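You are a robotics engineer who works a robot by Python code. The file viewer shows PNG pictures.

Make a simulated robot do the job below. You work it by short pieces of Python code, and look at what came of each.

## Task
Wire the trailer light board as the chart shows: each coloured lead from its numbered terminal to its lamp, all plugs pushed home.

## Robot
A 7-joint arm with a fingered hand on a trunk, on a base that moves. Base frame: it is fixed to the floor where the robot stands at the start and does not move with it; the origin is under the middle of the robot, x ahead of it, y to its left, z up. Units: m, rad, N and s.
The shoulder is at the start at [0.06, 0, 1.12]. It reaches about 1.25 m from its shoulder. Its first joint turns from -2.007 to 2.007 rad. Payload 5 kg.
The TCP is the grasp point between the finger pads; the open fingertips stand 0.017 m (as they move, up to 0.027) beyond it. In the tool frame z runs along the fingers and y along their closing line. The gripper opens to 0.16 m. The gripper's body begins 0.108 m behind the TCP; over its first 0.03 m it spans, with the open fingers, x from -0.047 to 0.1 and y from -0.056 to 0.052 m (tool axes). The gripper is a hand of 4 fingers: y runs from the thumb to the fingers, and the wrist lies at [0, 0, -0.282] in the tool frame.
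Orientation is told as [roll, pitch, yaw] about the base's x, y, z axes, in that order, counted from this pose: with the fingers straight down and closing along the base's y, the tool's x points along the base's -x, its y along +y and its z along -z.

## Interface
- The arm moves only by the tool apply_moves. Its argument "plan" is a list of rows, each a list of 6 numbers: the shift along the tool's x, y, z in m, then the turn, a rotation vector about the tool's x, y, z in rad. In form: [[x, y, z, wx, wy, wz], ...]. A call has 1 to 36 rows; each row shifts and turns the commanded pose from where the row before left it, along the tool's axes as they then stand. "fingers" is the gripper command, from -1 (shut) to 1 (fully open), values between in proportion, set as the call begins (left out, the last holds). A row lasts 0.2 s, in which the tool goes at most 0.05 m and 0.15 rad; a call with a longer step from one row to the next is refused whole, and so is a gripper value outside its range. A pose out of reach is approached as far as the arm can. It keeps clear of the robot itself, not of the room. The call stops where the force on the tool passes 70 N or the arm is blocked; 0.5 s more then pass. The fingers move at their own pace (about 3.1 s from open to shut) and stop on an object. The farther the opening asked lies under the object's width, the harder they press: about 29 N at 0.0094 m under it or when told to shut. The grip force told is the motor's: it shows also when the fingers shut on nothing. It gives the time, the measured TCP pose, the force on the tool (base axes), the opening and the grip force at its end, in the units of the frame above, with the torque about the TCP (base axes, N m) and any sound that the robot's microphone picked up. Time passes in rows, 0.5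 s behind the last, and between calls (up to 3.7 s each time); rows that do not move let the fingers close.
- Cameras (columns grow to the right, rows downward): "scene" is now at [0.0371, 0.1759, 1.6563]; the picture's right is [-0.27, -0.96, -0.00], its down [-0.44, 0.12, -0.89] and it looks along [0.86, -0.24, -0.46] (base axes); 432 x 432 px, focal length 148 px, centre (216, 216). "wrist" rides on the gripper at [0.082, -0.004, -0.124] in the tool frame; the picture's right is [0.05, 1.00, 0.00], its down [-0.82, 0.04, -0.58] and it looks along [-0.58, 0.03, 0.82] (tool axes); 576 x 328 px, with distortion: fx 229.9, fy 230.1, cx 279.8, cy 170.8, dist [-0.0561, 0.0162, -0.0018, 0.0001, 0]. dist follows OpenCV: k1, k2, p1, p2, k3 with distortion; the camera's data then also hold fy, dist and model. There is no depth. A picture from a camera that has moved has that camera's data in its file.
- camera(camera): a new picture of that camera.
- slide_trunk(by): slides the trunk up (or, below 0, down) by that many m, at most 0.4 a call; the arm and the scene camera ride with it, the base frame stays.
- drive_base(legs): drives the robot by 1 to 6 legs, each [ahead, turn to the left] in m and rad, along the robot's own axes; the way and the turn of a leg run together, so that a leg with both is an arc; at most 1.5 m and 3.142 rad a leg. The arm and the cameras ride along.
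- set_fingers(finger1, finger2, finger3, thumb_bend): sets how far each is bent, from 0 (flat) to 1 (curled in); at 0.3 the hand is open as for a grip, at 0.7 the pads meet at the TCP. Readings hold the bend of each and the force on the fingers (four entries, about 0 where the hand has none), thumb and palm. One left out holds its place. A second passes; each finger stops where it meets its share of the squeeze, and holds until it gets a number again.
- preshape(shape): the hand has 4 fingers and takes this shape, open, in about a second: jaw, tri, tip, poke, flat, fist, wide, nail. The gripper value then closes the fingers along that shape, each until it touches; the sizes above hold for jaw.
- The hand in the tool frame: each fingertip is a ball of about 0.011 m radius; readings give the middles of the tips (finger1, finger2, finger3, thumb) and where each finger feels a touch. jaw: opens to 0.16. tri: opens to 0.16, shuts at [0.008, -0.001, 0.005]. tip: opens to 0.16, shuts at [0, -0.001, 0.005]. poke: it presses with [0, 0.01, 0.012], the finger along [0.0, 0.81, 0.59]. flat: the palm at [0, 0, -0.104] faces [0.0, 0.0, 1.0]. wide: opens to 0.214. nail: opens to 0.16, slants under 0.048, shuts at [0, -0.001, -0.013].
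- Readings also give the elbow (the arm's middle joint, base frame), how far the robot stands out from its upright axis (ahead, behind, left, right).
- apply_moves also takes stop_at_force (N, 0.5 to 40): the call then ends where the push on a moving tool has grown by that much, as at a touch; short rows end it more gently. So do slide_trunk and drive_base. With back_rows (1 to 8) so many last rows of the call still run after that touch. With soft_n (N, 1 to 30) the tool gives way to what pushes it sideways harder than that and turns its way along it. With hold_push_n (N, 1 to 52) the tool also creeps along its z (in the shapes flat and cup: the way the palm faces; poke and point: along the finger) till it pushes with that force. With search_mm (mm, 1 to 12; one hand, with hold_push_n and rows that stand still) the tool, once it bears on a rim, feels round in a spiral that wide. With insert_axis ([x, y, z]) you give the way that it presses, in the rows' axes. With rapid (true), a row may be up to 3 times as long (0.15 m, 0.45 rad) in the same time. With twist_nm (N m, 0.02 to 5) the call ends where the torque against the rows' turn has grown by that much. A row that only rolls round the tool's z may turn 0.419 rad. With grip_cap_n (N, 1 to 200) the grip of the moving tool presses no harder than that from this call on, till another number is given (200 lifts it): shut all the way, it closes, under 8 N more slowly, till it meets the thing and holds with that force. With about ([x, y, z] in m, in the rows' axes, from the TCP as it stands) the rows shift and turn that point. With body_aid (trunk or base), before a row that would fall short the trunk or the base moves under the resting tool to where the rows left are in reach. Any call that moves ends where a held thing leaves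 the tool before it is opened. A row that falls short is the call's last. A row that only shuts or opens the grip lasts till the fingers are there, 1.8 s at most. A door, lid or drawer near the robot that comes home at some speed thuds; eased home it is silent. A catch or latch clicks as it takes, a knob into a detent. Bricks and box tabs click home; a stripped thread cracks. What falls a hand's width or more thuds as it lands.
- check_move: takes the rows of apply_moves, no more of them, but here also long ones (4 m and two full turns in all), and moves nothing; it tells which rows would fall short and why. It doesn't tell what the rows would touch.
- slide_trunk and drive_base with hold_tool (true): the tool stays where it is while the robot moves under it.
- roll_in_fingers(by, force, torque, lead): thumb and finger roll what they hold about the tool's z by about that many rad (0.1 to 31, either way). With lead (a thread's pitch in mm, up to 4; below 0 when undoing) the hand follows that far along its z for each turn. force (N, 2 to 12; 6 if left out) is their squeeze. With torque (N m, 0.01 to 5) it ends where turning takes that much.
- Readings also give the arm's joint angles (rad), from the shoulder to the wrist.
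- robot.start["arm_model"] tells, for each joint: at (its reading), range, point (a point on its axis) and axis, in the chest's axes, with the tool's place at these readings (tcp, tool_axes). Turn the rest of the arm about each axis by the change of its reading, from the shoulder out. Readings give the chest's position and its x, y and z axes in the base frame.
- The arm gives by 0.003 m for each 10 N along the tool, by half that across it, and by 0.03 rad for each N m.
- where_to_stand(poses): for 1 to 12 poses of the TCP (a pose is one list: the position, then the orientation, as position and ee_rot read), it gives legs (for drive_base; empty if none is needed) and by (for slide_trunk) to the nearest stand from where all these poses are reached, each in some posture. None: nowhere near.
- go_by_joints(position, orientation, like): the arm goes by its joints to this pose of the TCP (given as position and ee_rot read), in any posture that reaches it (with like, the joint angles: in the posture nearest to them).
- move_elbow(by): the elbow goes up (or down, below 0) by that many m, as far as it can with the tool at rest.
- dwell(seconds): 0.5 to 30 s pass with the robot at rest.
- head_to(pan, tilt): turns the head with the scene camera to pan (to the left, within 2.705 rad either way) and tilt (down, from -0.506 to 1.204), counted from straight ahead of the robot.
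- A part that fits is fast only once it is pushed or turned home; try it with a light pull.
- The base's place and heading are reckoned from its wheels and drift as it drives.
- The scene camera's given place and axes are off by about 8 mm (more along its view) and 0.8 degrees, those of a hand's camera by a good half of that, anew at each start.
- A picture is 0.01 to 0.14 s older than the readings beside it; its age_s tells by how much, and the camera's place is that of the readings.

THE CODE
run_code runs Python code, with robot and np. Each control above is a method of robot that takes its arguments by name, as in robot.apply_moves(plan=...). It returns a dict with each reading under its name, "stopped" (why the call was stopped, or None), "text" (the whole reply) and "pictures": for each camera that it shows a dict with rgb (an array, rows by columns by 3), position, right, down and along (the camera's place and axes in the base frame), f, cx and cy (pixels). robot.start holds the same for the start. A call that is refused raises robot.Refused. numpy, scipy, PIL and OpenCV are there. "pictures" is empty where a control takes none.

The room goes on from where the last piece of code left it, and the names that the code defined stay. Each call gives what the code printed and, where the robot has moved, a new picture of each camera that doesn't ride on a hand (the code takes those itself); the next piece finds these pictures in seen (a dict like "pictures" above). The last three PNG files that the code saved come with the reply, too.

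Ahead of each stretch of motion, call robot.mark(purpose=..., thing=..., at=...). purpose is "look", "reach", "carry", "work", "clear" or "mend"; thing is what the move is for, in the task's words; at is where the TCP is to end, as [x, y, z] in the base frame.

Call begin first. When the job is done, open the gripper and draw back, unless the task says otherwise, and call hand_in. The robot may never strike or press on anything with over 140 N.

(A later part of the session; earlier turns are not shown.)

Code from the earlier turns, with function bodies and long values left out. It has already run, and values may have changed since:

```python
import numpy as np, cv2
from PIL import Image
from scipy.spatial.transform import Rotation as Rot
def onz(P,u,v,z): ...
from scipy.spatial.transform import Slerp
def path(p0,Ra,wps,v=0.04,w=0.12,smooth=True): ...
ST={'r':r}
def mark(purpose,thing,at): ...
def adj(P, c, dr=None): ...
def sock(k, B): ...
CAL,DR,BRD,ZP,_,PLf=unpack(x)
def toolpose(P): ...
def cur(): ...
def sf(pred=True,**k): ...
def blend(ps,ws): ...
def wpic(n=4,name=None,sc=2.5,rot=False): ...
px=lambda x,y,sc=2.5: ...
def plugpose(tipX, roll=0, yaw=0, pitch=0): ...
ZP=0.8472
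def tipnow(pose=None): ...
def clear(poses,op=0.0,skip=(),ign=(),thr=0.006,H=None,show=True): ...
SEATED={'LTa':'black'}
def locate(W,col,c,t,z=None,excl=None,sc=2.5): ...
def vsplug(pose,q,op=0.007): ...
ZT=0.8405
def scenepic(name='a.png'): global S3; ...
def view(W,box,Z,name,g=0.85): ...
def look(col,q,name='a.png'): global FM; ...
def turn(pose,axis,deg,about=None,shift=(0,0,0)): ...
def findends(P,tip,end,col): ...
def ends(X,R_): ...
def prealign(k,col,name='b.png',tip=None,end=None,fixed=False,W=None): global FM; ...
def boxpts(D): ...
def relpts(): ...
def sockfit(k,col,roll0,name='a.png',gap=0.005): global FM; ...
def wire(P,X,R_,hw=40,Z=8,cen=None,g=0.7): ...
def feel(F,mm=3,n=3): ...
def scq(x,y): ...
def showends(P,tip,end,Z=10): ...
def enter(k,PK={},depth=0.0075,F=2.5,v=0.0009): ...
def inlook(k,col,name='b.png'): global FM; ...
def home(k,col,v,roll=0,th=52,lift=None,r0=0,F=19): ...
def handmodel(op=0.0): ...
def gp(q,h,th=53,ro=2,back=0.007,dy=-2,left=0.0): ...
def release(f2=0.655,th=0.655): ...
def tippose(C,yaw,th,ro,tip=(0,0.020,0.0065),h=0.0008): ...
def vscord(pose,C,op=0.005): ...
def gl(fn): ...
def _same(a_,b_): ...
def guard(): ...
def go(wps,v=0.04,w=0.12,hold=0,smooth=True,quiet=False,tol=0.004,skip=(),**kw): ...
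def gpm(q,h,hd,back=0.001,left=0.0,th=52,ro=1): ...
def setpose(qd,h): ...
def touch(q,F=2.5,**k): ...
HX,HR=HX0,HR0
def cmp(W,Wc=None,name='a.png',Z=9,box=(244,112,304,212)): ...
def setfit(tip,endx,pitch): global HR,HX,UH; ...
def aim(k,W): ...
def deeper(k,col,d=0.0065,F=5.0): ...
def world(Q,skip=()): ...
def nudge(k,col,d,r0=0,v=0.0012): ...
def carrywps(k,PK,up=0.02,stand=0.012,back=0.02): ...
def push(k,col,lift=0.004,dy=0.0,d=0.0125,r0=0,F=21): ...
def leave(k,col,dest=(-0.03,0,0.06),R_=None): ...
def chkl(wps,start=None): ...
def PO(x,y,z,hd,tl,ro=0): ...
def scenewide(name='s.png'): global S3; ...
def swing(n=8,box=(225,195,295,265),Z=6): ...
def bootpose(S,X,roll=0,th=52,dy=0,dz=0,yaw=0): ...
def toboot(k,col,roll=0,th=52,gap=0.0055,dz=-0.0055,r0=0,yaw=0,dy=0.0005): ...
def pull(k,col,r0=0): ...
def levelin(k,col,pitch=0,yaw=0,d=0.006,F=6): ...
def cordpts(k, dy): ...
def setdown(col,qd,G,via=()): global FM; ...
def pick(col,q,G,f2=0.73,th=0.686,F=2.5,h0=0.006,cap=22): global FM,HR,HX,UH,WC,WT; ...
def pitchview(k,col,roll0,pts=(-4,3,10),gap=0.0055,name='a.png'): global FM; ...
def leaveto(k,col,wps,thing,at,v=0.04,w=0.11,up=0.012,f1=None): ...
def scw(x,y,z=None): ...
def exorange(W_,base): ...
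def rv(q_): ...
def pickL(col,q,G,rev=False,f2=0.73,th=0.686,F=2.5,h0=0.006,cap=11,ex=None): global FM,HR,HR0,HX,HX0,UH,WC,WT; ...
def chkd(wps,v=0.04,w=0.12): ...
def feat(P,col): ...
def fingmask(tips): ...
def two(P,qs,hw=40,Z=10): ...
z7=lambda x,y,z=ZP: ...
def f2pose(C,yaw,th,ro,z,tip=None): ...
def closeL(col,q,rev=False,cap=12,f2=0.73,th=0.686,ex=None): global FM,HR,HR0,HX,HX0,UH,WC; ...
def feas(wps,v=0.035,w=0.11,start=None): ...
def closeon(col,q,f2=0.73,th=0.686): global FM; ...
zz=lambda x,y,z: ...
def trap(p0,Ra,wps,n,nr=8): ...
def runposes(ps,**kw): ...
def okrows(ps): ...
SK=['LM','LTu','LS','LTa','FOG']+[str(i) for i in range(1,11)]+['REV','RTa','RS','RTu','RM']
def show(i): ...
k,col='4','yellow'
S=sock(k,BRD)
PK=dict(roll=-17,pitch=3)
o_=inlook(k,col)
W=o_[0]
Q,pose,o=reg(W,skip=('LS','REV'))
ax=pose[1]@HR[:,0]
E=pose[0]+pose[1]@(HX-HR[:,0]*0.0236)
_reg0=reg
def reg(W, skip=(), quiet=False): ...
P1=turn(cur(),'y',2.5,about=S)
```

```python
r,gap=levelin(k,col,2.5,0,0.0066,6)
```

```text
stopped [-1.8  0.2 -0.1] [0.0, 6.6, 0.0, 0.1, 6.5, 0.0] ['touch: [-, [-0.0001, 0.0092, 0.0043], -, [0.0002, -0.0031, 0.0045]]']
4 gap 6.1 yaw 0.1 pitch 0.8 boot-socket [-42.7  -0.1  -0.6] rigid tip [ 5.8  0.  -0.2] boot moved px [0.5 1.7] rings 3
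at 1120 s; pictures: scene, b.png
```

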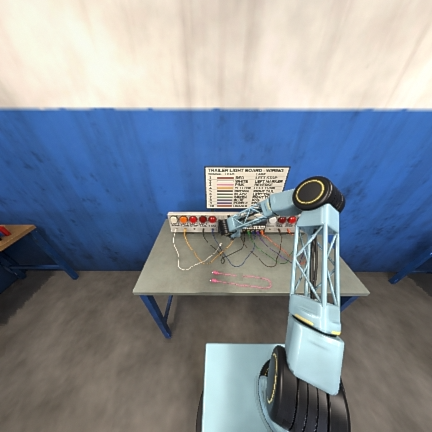

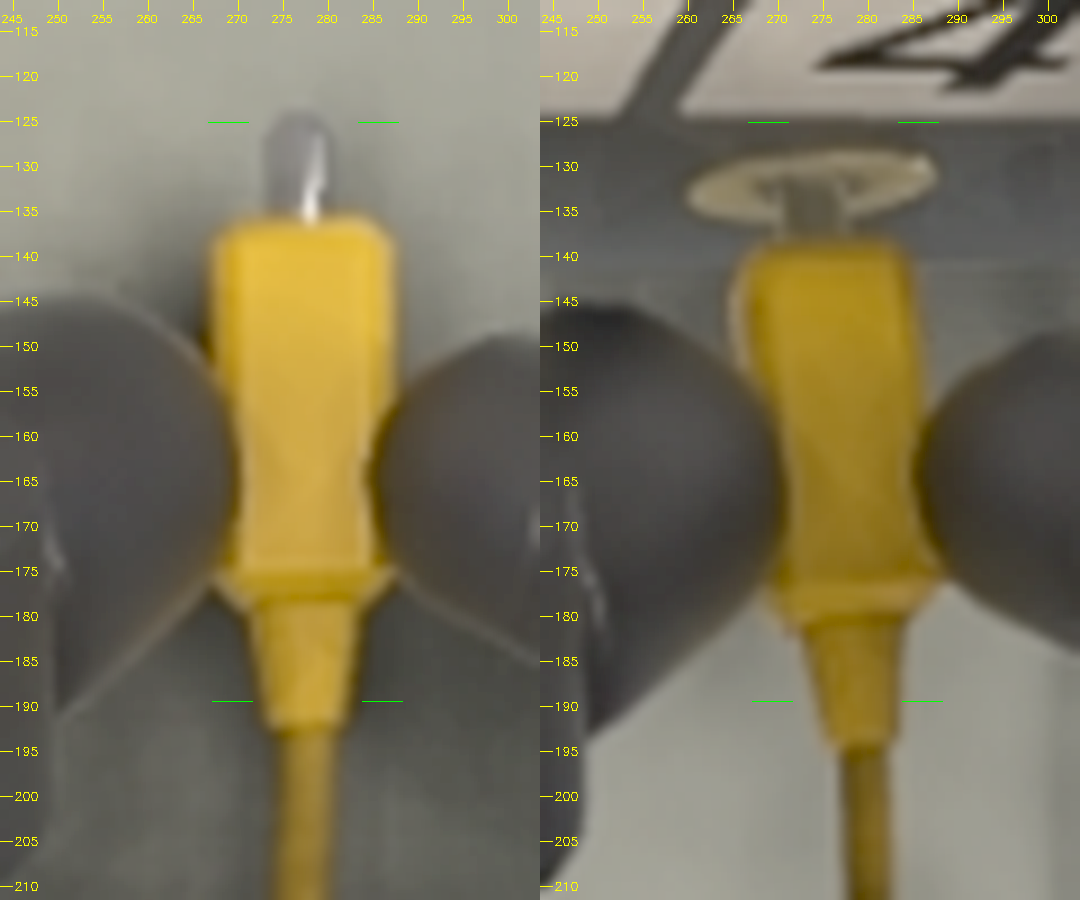

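```python
v_=toboot(k,col,roll=-24,gap=0.0058,dz=-0.0042,r0=-14,yaw=0)
```

```text
[ 0.2 -1.2  0. ] [0.0, 0.1, 0.1, 0.1, 0.0, 0.1] 0.641 0.66
4 gap 5.5 yaw,pitch,roll [ 2.9  9.2 -1.4] side -0.5 rms 0.12 dil -0.27 PC-S [-39.7  -0.5  -3.3] rings 3
at 1123 s; pictures: scene, a.png
```

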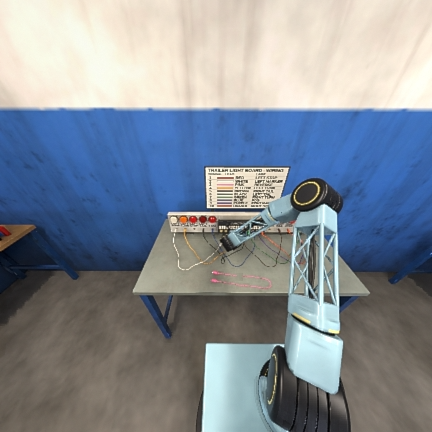

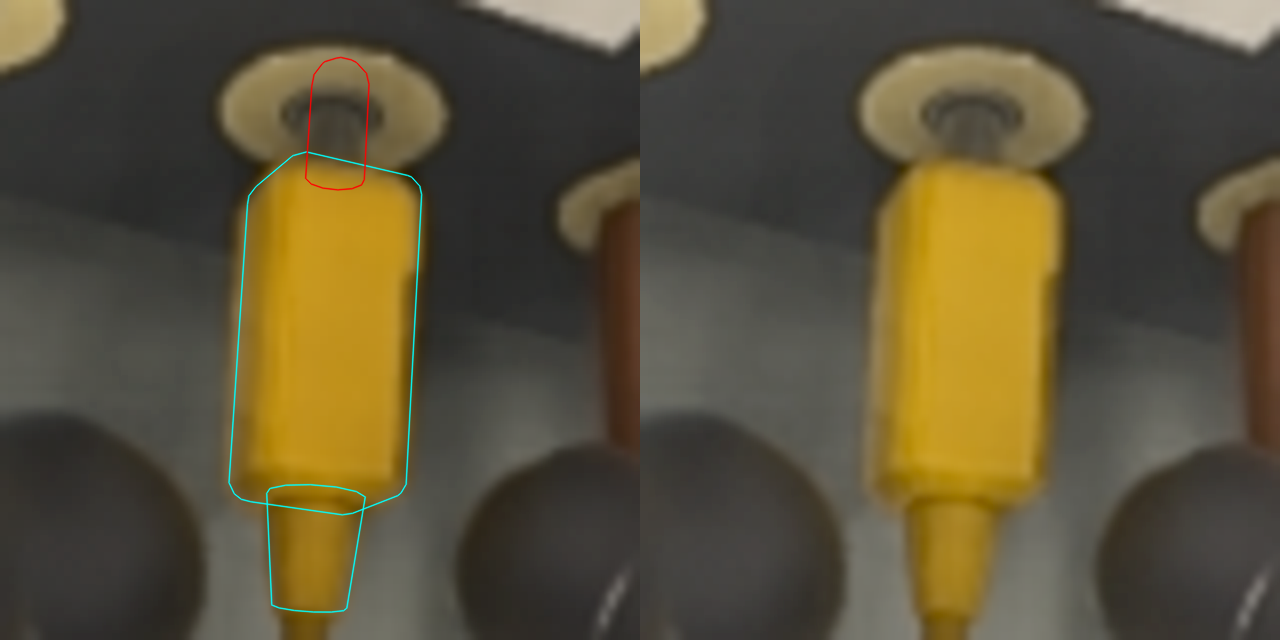

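```python
p_,R_=cur();r=go([(p_+[-0.0007,-0.0005,-0.0016],R_)],v=0.003,smooth=False,quiet=True,tol=0.008)
r=sf(finger2=0.745,thumb_bend=0.70);v_=sockfit(k,col,-15,gap=0.0055)
```

```text
t 1124.7 p [0.8414 0.059  0.8891] F [-0.4  0.  -0.1] gap 0.1324 grip 6.7 ff [0.0, 6.8, 0.1, 0.1, 7.0, 0.0] q [0.384, 0.895, 0.764, 2.084, 0.782, -1.049, 0.293] stop None ['mean force: [-0.24, -0.2, 0.03]', 'touch: [-, [0.0035, 0.0023, 0.006], -, [0.0038, -0.0082, 0.0097]]', 'stops so far: 1, the hardest at 83 N']
   [[0.0296, 0.1273, -0.0167], [0.001, 0.0096, 0.0025], [-0.0295, -0.0262, -0.0535], [0.0008, -0.0168, 0.0057]] [0.0, 0.71, 1.0, 0.36]
4 gap 7.2 yaw,pitch,roll [ -3.7   3.7 -14.7] side -0.1 rms 0.09 dil 0.53 PC-S [-40.8  -0.2  -5.5] rings 3
at 1125 s; pictures: scene, a.png
```

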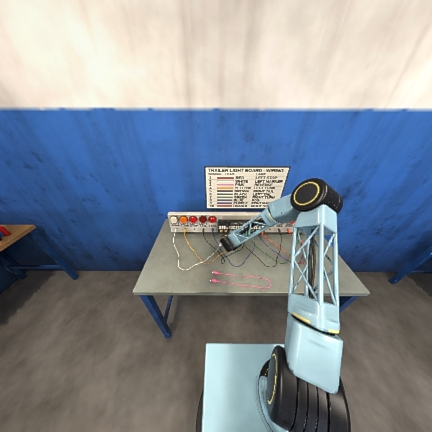

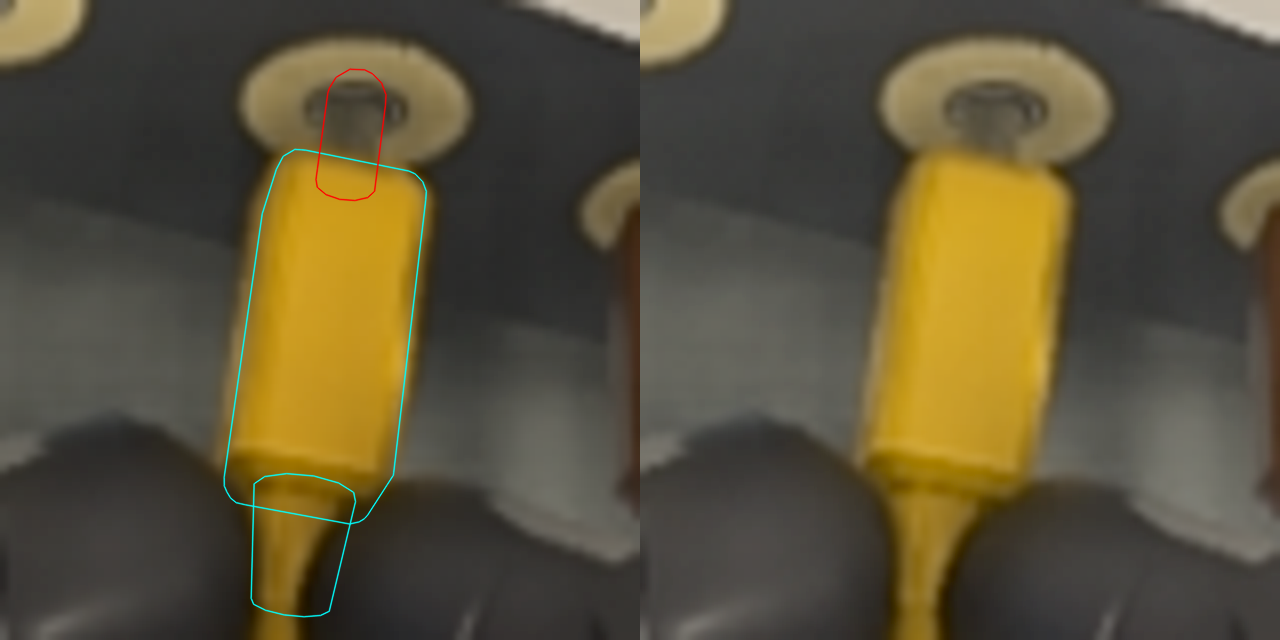

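```python
r,v_,snap=push(k,col,lift=0.0042,dy=-0.0024,r0=-17,d=0.0142,F=23)
if snap:
    r,v_=pull(k,col,-17);SEATED[k]=col
```

```text
SNAP [-18.7   0.4  -1.2] [0.0, 14.8, 0.0, 0.1, 16.5, 0.1] False ['touch: [-, [0.0053, 0.0036, 0.0088], -, [0.0027, -0.0104, 0.009]]', 'heard: snap']
4 gap 1.3 yaw,pitch,roll [ -4.7  -0.8 -17.5] side 0.2 rms 0.11 dil 0.63 PC-S [-34.2  -1.9  -2.2] rings 3
pull [1.3 2.  0.3] [0.0, 3.6, 0.0, 0.0, 5.5, 0.0] []
4 gap 0.7 yaw,pitch,roll [ -0.6   6.6 -18.7] side -0.1 rms 0.11 dil 0.87 PC-S [-36.3  -2.7  -1.7] rings 3
at 1129 s; pictures: scene, a.png
```

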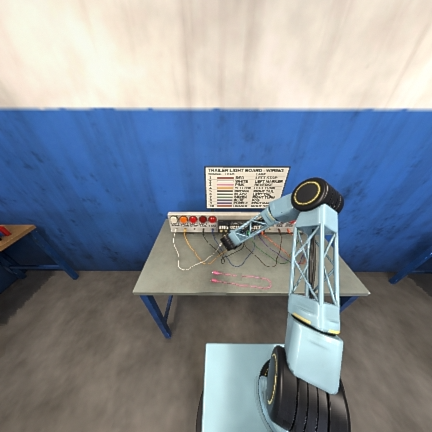

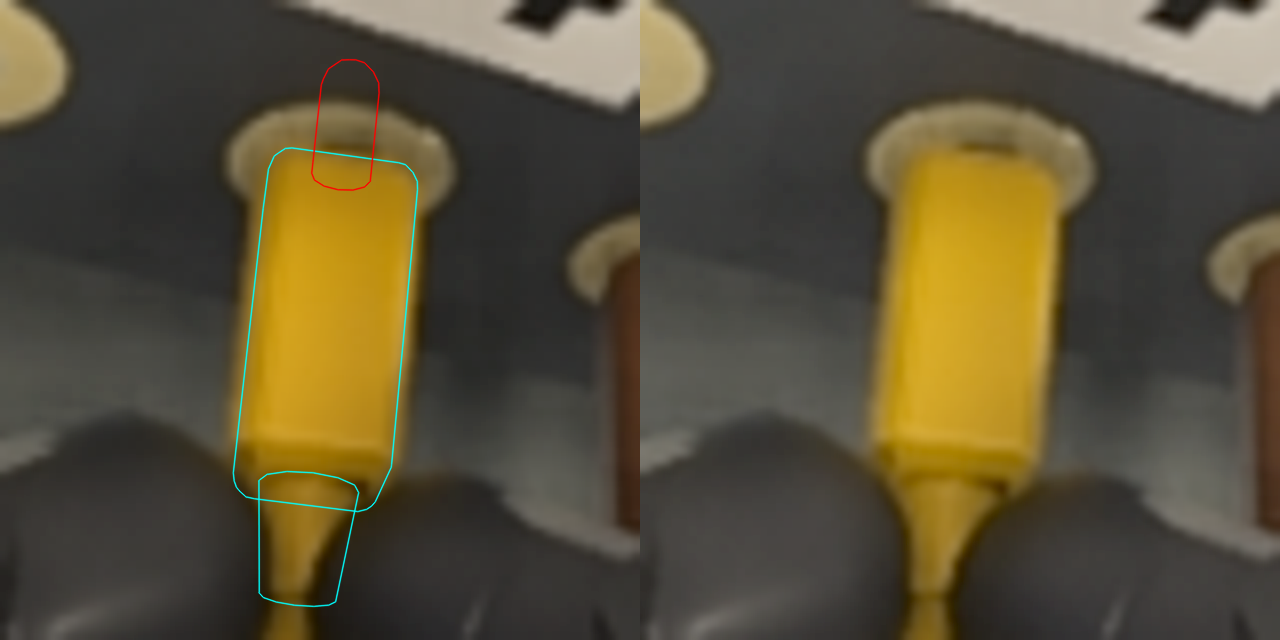

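```python
pa,Ra_=cur();mark('clear','yellow lead plug in terminal 4',pa+[-0.02,0,0.035]);r=release(0.65,0.65)
v_=sockfit(k,col,-17,gap=0.0)
W=wpic(6);Image.fromarray(W['rgb']).crop((230,100,400,220)).resize((1360,960),Image.BICUBIC).save('b.png');scenepic('s.png')
```

```text
4 gap -0.6 yaw,pitch,roll [ 1.4 10.8 -7.9] side -0.2 rms 0.12 dil 0.08 PC-S [-38.8  -2.3  -1.2] rings 3
at 1130 s; pictures: scene, a.png, b.png, s.png
```

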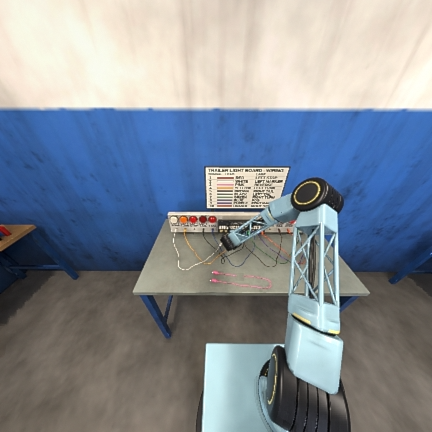

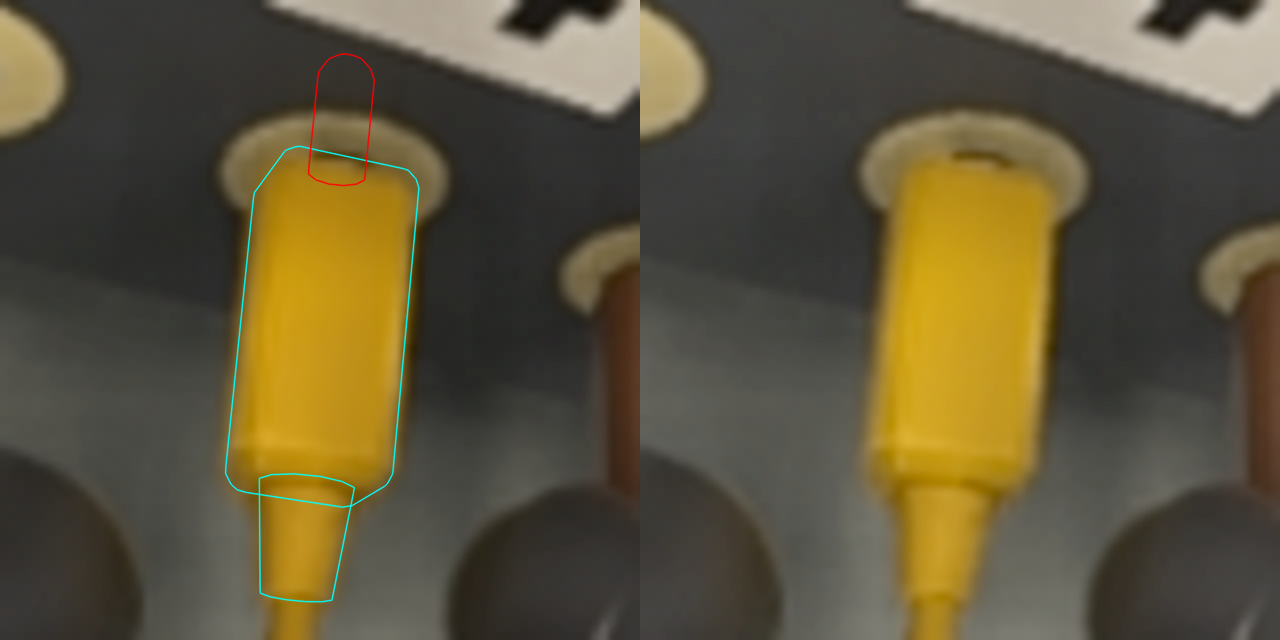

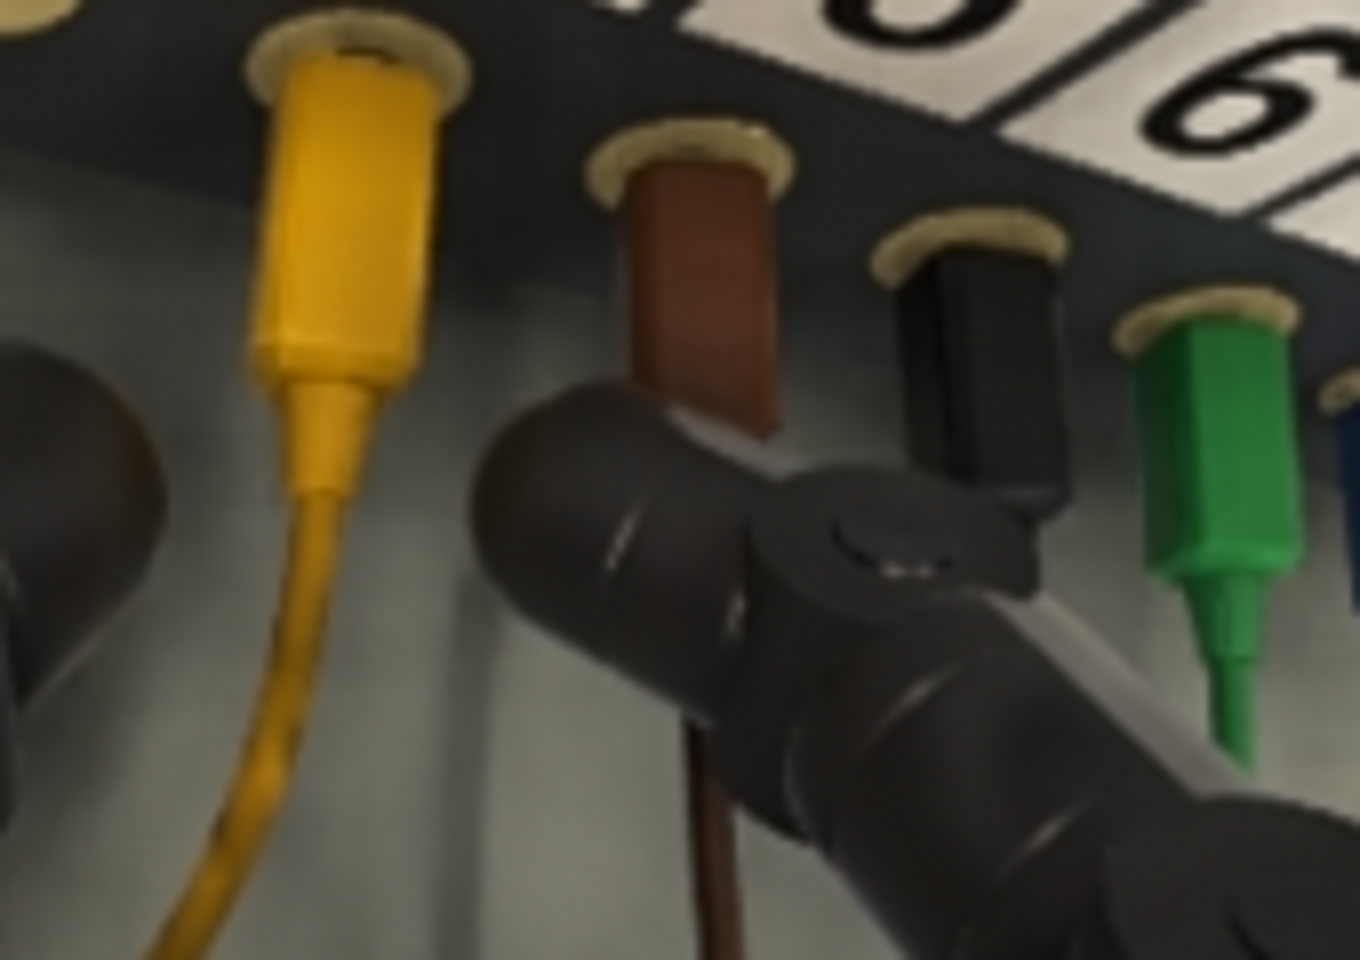

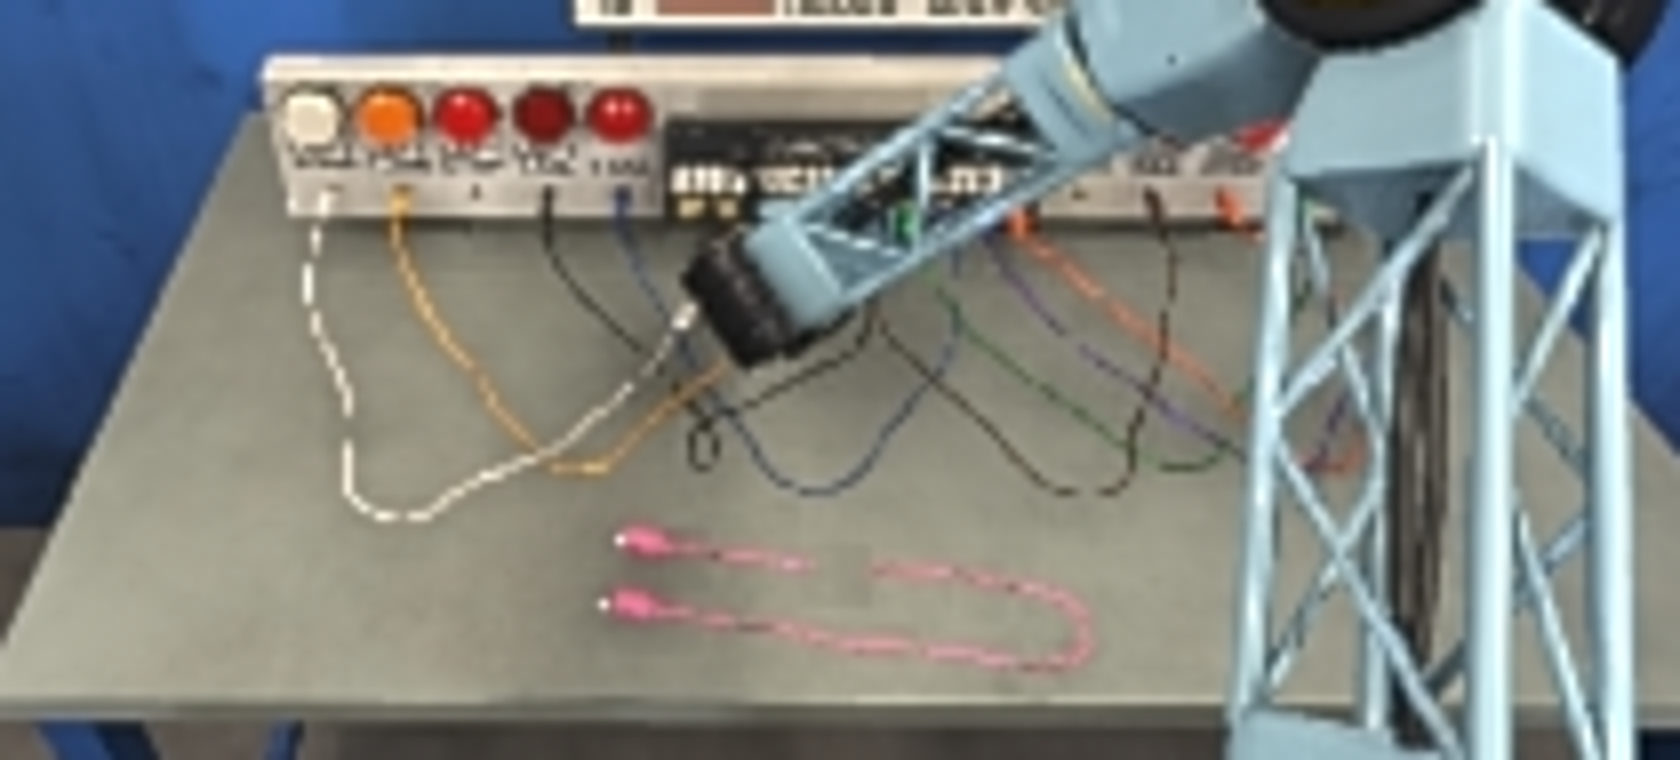

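```python
SEATED['4']='yellow'
def nomhand(th=53,dy=-3):
    q_=np.array([0.7,0,0]);p_,R_=gp(q_,0,th=th,ro=2,dy=dy,back=0.007);return R_.T@(np.array([0.7,0,ZP])-p_),R_.T
HXs,HRs=HX,HR;HX,HR=nomhand();S=sock('REV',BRD);print(S)
for ro_ in(0,8,14,20):
    for yw in(0,-4):
        print(ro_,yw,'entry',end=' ');clear([plugpose(S+[0.0055,0,0],roll=ro_,yaw=yw,pitch=1)],0.0,skip=('REV',))
        print('      boot',end=' ');clear([bootpose(S,-0.040,ro_,52,dy=0,dz=-0.004,yaw=yw)],0.006,skip=('REV',))
        print('      home',end=' ');clear([bootpose(S,-0.034,ro_,52,dy=0,dz=-0.002,yaw=yw)],-0.003,skip=('REV',))
HX,HR=HXs,HRs
```

```text
[ 0.9096 -0.2124  0.8952]
0 0 entry clearance mm {}
      boot clearance mm {}
      home clearance mm {}
0 -4 entry clearance mm {}
      boot clearance mm {}
      home clearance mm {}
8 0 entry clearance mm {'f1/plugs': (2.5, 0)}
      boot clearance mm {'f1/plugs': (0.1, 0)}
      home clearance mm {'f1/plugs': (-2.1, 0)}
8 -4 entry clearance mm {}
      boot clearance mm {'f1/plugs': (0.2, 0)}
      home clearance mm {'f1/plugs': (1.9, 0)}
14 0 entry clearance mm {'f1/plugs': (-9.2, 0)}
      boot clearance mm {'f1/plugs': (-7.0, 0)}
      home clearance mm {'f1/plugs': (-7.9, 0)}
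14 -4 entry clearance mm {'f1/plugs': (-5.7, 0)}
      boot clearance mm {'f1/plugs': (-6.9, 0)}
      home clearance mm {'f1/plugs': (-6.9, 0)}
20 0 entry clearance mm {'f1/plugs': (-8.2, 0), 'f2/plugs': (5.5, 0)}
      boot clearance mm {'f1/plugs': (-1.0, 0)}
      home clearance mm {'f1/plugs': (-2.9, 0)}
20 -4 entry clearance mm {'f1/plugs': (-5.4, 0)}
      boot clearance mm {'f1/plugs': (-0.3, 0)}
      home clearance mm {'f1/plugs': (-1.6, 0)}
at 1130 s; pictures: none, as the robot has not moved
```

```python
qA=np.r_[scq(646,542),np.radians(82)];qB=np.r_[scq(632,604),np.radians(80)];print(qA,qB)
G=dict(th=53,ro=2,dy=-5,back=0.007);hov=gp(qA,0.06,**G);print(vsplug(gp(qA,0,**G),qB))
pa,Ra_=cur()
w1=[(pa+[-0.006,0.001,0.012],Ra_),(pa+[-0.024,0.002,0.038],Ra_),PO(0.70,0.135,0.945,35,52,-8),hov]
w2=[gp(qA,0,**G),gp(qA,0.02,**G),PO(0.63,0.13,0.925,45,53,2),PO(0.72,-0.05,0.94,5,53,0),PO(0.85,-0.212,0.905,0,53,0)]
f1_,f2_=feas(w1,0.03,0.11),feas(w1+w2,0.045,0.14);print(f1_,f2_)
if f1_[0] and f2_[0]:
    go(w1[:2],v=0.02,tol=0.008,skip=('4',),quiet=True,grip_cap_n=22,smooth=False)
    mark('reach','far plug of the pink lead',gp(qA,0,**G)[0])
    r=go(w1[2:],v=0.03,w=0.11)
    k,col='REV','pink';FM=fingmask(r['fingertips']);W=wpic(4);view(W,(0,0,576,328),2.5,'a.png')
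```

```text
[0.5623 0.2012 1.4312] [0.5124 0.2111 1.3963]
{'th': 5.6}
(True, 17, 'every row is in reach') (True, 29, 'every row is in reach')
t 1134.5 p [0.5602 0.1888 0.9186] F [-0.1  0.8  0.2] gap 0.1447 grip 0.2 ff [0.0, 0.1, 0.1, 0.1, 0.1, 0.0] q [1.051, 1.051, 1.189, 2.374, -0.098, 0.164, 0.168] stop None ["joints allow a turn about the tool's z of: [4.189, -4.363]", 'stops so far: 1, the hardest at 83 N']
  est [0.5618 0.1888 0.9177] err [-0.0021 -0.0007  0.0014] 0.0072
at 1134 s; pictures: scene, a.png
```

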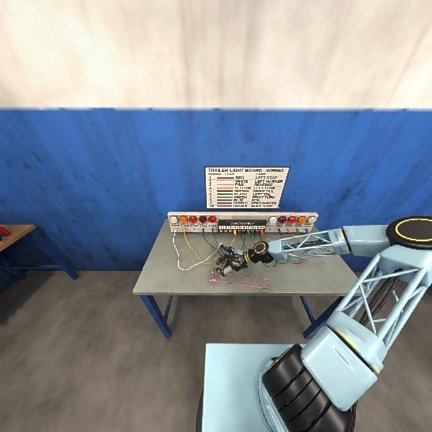

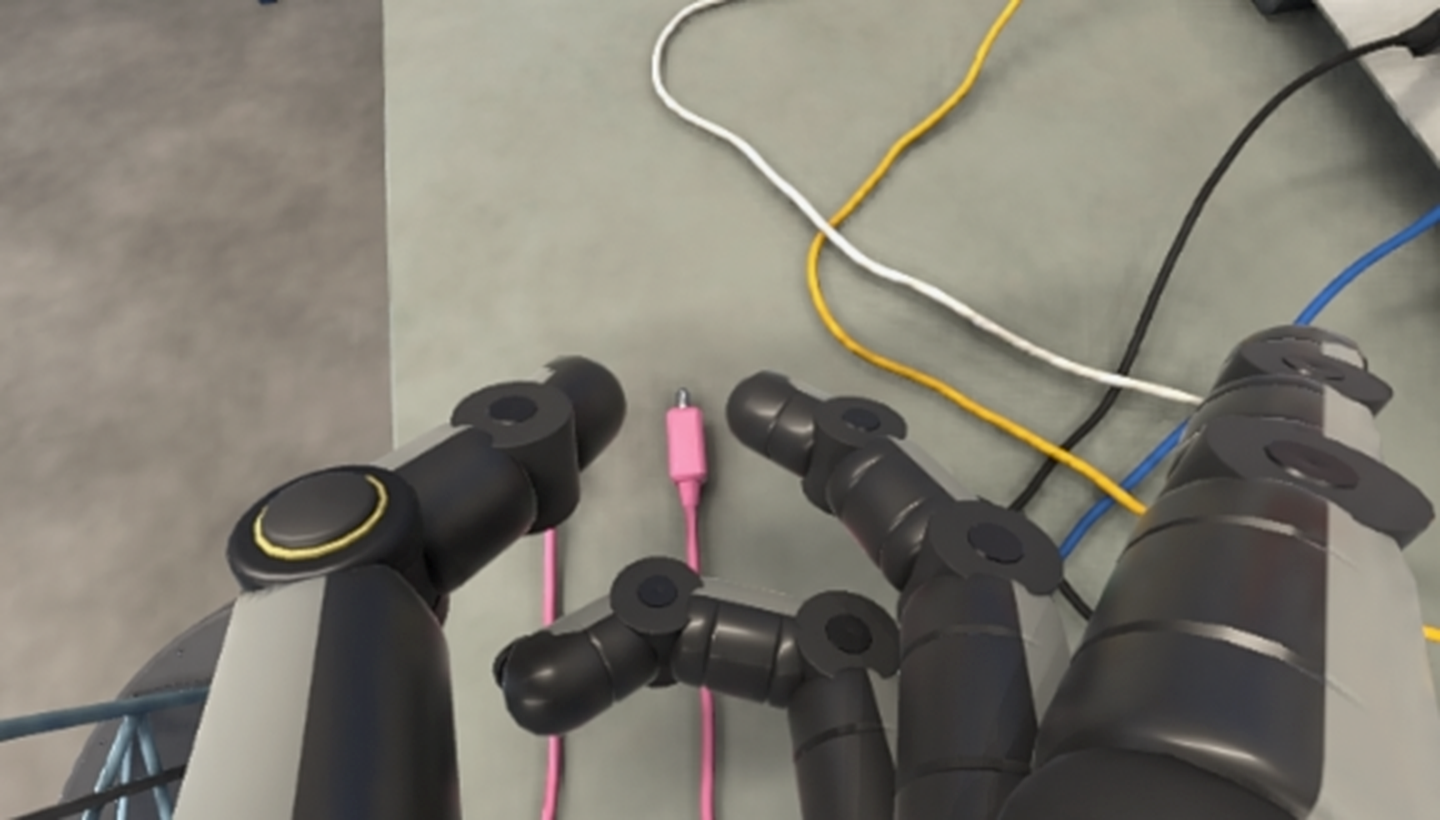

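```python
q,im=locate(W,col,(686,443),(682,390),excl=FM);ST['est']=blend([cur(),toolpose(W)],[1,1]);print(r['fingertips'])
P=adj(W,CAL);cB=[onz(P,*px(x_,y_,2.5),ZT+0.002) for x_,y_ in((549,540),(550,615),(550,800))];print(np.array(cB).round(4))
qB=np.array([0.512,0.214,np.radians(80)])
for op_ in(0.007,0.012,0.015):print(op_,vsplug(gp(q,0,**G),qB,op_),handmodel(op_)['th'][0])
```

```text
pink [0.5631 0.2029] 82.8 rms 0.1 dil 0.69
[[0.0296, 0.1273, -0.0167], [0.0004, 0.0213, 0.0056], [-0.0295, -0.0262, -0.0535], [-0.0004, -0.0282, 0.0043]]
[[0.5065 0.1779 0.8425]
 [0.5035 0.1514 0.8425]
 [0.4957 0.0927 0.8425]]
0.007 {'th': 7.2} [ 0.     -0.025   0.0045  0.013 ]
0.012 {'th': 3.3} [ 0.     -0.03    0.0045  0.013 ]
0.015 {'th': 1.1} [ 0.     -0.033   0.0045  0.013 ]
at 1134 s; pictures: none, as the robot has not moved
```

```python
G=dict(th=53,ro=1,dy=-3,back=0.007,left=-0.0015)
q,r=pick(col,q,G,h0=0.006)
```

```text
pink [0.5635 0.2034] 82.8 rms 0.14 dil 0.78
pinch: ahead, left, above table mm [-7.4 -2.4 18.7] hand yaw -3.3
touch 13.7 [0.0, 0.0, 0.1, 0.0, 0.0, 0.0] [0.5 0.1 0.5]
touch2 12.4 [0.0, 0.1, 0.0, 0.0, 0.1, 0.0] [-0.1  0.5  1. ]
t 1141.0 p [0.5632 0.1924 0.8577] F [-1.3 -0.4  6.5] gap 0.1408 grip 9.4 ff [0.0, 6.6, 0.0, 0.1, 12.4, 0.0] q [0.99, 1.164, 1.08, 2.33, -0.171, 0.141, 0.082] stop None ['mean force: [-0.33, -1.12, 3.52]', 'touch: [-, [-0.0022, -0.0005, 0.0045], -, [-0.0047, -0.0206, 0.0155]]', 'stops so far: 1, the hardest at 83 N']
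   [[0.0296, 0.1273, -0.0167], [0.0001, 0.0061, 0.0038], [-0.0295, -0.0262, -0.0535], [0.0003, -0.0232, 0.0067]] [0.0, 0.72, 1.0, 0.67]
pinch: ahead, left, above table mm [-7.4 -5.4 14.1] hand yaw -6.0
pink [0.559 0.204] 86.2 rms 0.1 dil 0.55
ends [262.  128.1] [265.8 191.9] len 63.94 slide,side [-0.4  0. ] yaw,pitch [ 0.  -1.6]
at 1141 s; pictures: scene, a.png
```

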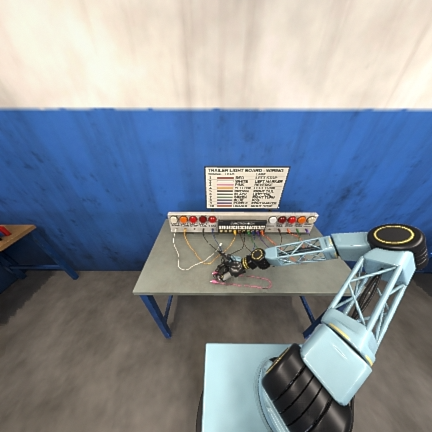

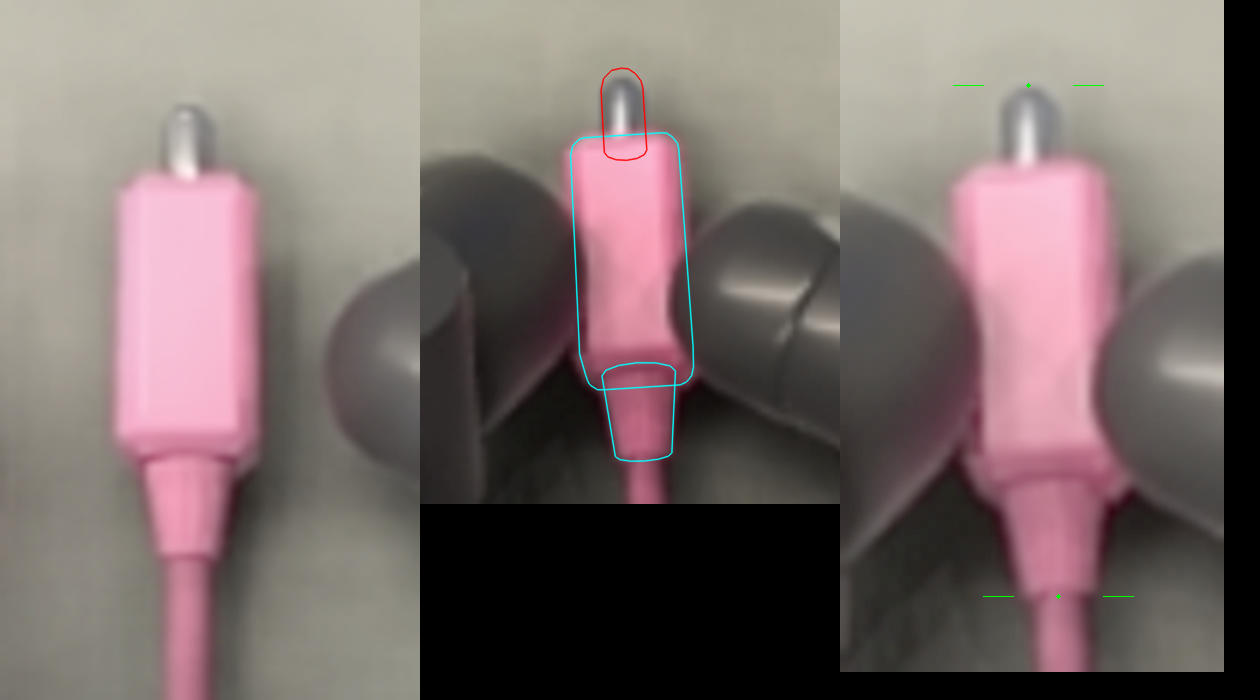

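```python
mark('mend','far plug of the pink lead',cur()[0])
q=np.array([0.559,0.204,np.radians(86.2)])
r=release(0.655,0.667)
G=dict(th=53,ro=2.5,dy=-3,back=0.007)
p_,R_=cur();r=go([(p_+[0,0,0.002],R_),gp(q,0.004,**G)],v=0.002,w=0.03,smooth=False,quiet=True,tol=0.006);print(r['fingertips'],r['finger forces'],r['bend'])
W,q=look(col,q)
```

```text
[[0.0296, 0.1273, -0.0167], [-0.0002, 0.0196, 0.006], [-0.0301, -0.0243, -0.0535], [-0.0005, -0.0218, 0.0047]] [0.0, 0.0, 0.1, 0.0, 0.0, 0.0] [0.0, 0.65, 1.0, 0.65]
pink [0.5648 0.2034] 81.0 rms 0.13 dil 0.56
pinch: ahead, left, above table mm [-6.8  4.9 17.8] hand yaw 2.1
at 1143 s; pictures: scene, a.png
```

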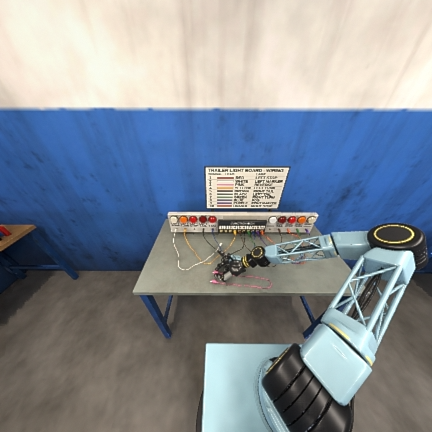

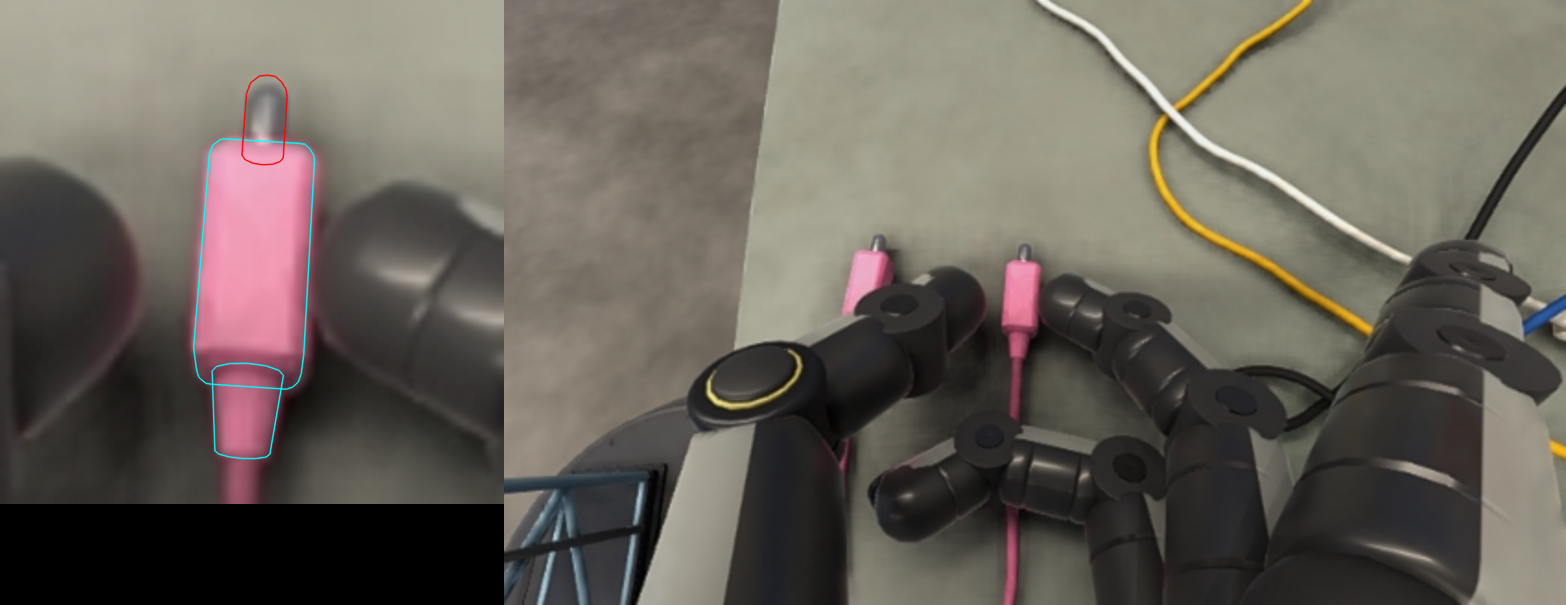

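```python
mark('reach','far plug of the pink lead',gp(q,0,**G)[0])
q,r=pick(col,q,G,h0=0.004)
```

```text
pink [0.5646 0.2036] 80.8 rms 0.13 dil 0.63
pinch: ahead, left, above table mm [-6.8 -0.7 16.6] hand yaw -2.9
touch 12.4 [0.0, 0.6, 0.1, 0.0, 0.0, 0.0] [ 0.3 -0.5  0.9]
t 1147.0 p [0.5626 0.1914 0.8568] F [-0.5 -0.6  1.4] gap 0.1317 grip 6.4 ff [0.1, 6.1, 0.0, 0.0, 6.8, 0.0] q [0.988, 1.154, 1.075, 2.344, -0.15, 0.11, 0.105] stop None ['mean force: [-0.47, -0.48, 1.57]', 'touch: [-, [-0.0007, 0.0077, 0.0064], -, [-0.0012, -0.0051, 0.0066]]', 'stops so far: 1, the hardest at 83 N']
   [[0.0296, 0.1273, -0.0167], [0.0005, 0.0171, 0.006], [-0.0304, -0.026, -0.0534], [0.0005, -0.0143, 0.005]] [0.0, 0.67, 1.0, 0.69]
pinch: ahead, left, above table mm [-7.4  3.3 13.2] hand yaw -1.1
pink [0.5665 0.2039] 78.8 rms 0.13 dil 0.61
ends [277.1 127.8] [277.2 191.3] len 63.51 slide,side [-0.6  0.1] yaw,pitch [ 0.8 -2.6]
at 1147 s; pictures: scene, a.png
```

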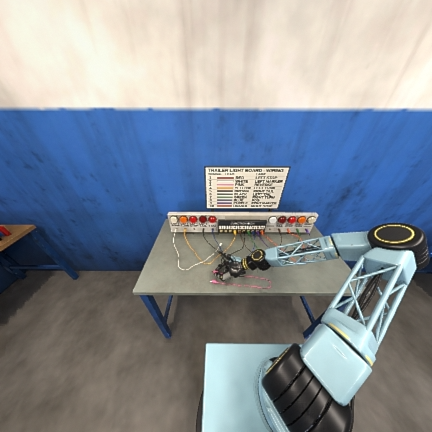

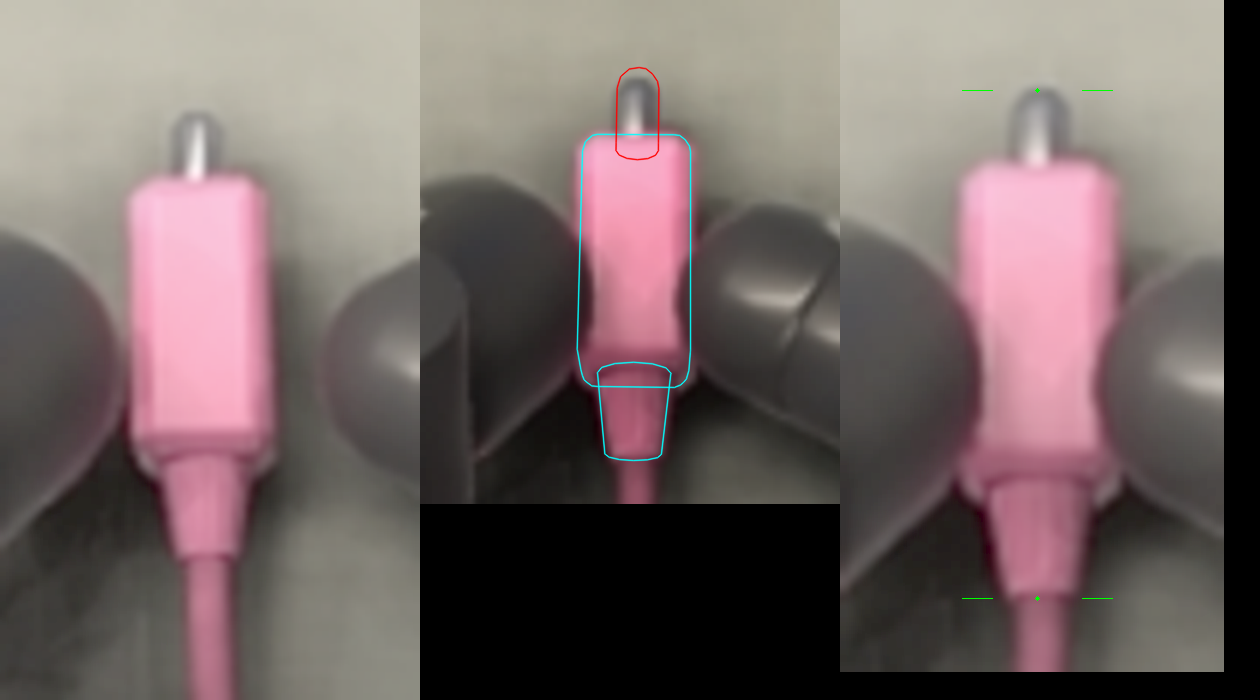

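```python
setfit(np.array([277.1,127.0]),277.2,0)
PK=dict(pitch=1);S=sock(k,BRD);Pst=plugpose(S-[0.014,0,0],**PK);p_,R_=cur()
sl=Slerp([0,1],Rot.from_matrix([R_,Pst[1]]))
wps=[(p_+[0.004,0.002,0.016],R_),(np.array([0.61,0.19,0.90]),sl(0.2).as_matrix()),(np.array([0.69,0.125,0.925]),sl(0.58).as_matrix()),(np.array([0.755,-0.03,0.935]),sl(0.97).as_matrix()),(np.array([0.80,-0.18,0.922]),Pst[1]),(Pst[0]+[-0.028,0,0.006],Pst[1])]
ps=path(p_,R_,wps,0.034,0.125)+path(*wps[-1],[Pst],0.012,0.1,smooth=False);clear(ps,0.0);ok=okrows(ps);print(ok,len(ps))
if ok[0]:
    mark('carry','pink lead plug to the REVERSE lamp socket',Pst[0])
    r=runposes(ps)
    W=prealign(k,col);cmp(W)
```

```text
slide,side [-1.   0.1] yaw 0.8 (array([277.1, 127. ]), array([277.2   , 191.6977]))
clearance mm {}
(True, 'every row is in reach') 23
t 1152.0 p [ 0.8625 -0.2134  0.9043] F [ 0.7 -0.1 -0.7] gap 0.1309 grip 6.0 ff [0.0, 6.1, 0.0, 0.0, 6.0, 0.0] q [1.075, 0.993, 0.935, 1.986, 0.351, -0.431, 0.473] stop None ['touch: [-, [-0.0004, 0.0096, 0.0058], -, [-0.0011, -0.0042, 0.006]]', "joints allow a turn about the tool's z of: [2.967, -6.283]", 'stops so far: 1, the hardest at 83 N']
ends [276.9 126.3] [279.  191.7] len 65.45 slide,side [-1.3 -0.6] yaw,pitch [2.4 1.9]
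few rings ['REV']
reg ['REV'] res 0.02 shift mm [0.5 0.4 0.3]
tip-socket mm [-12.1  -1.5   1. ] yaw,pitch [1.9 2.6] tilt 53.6
at 1152 s; pictures: scene, b.png, a.png
```

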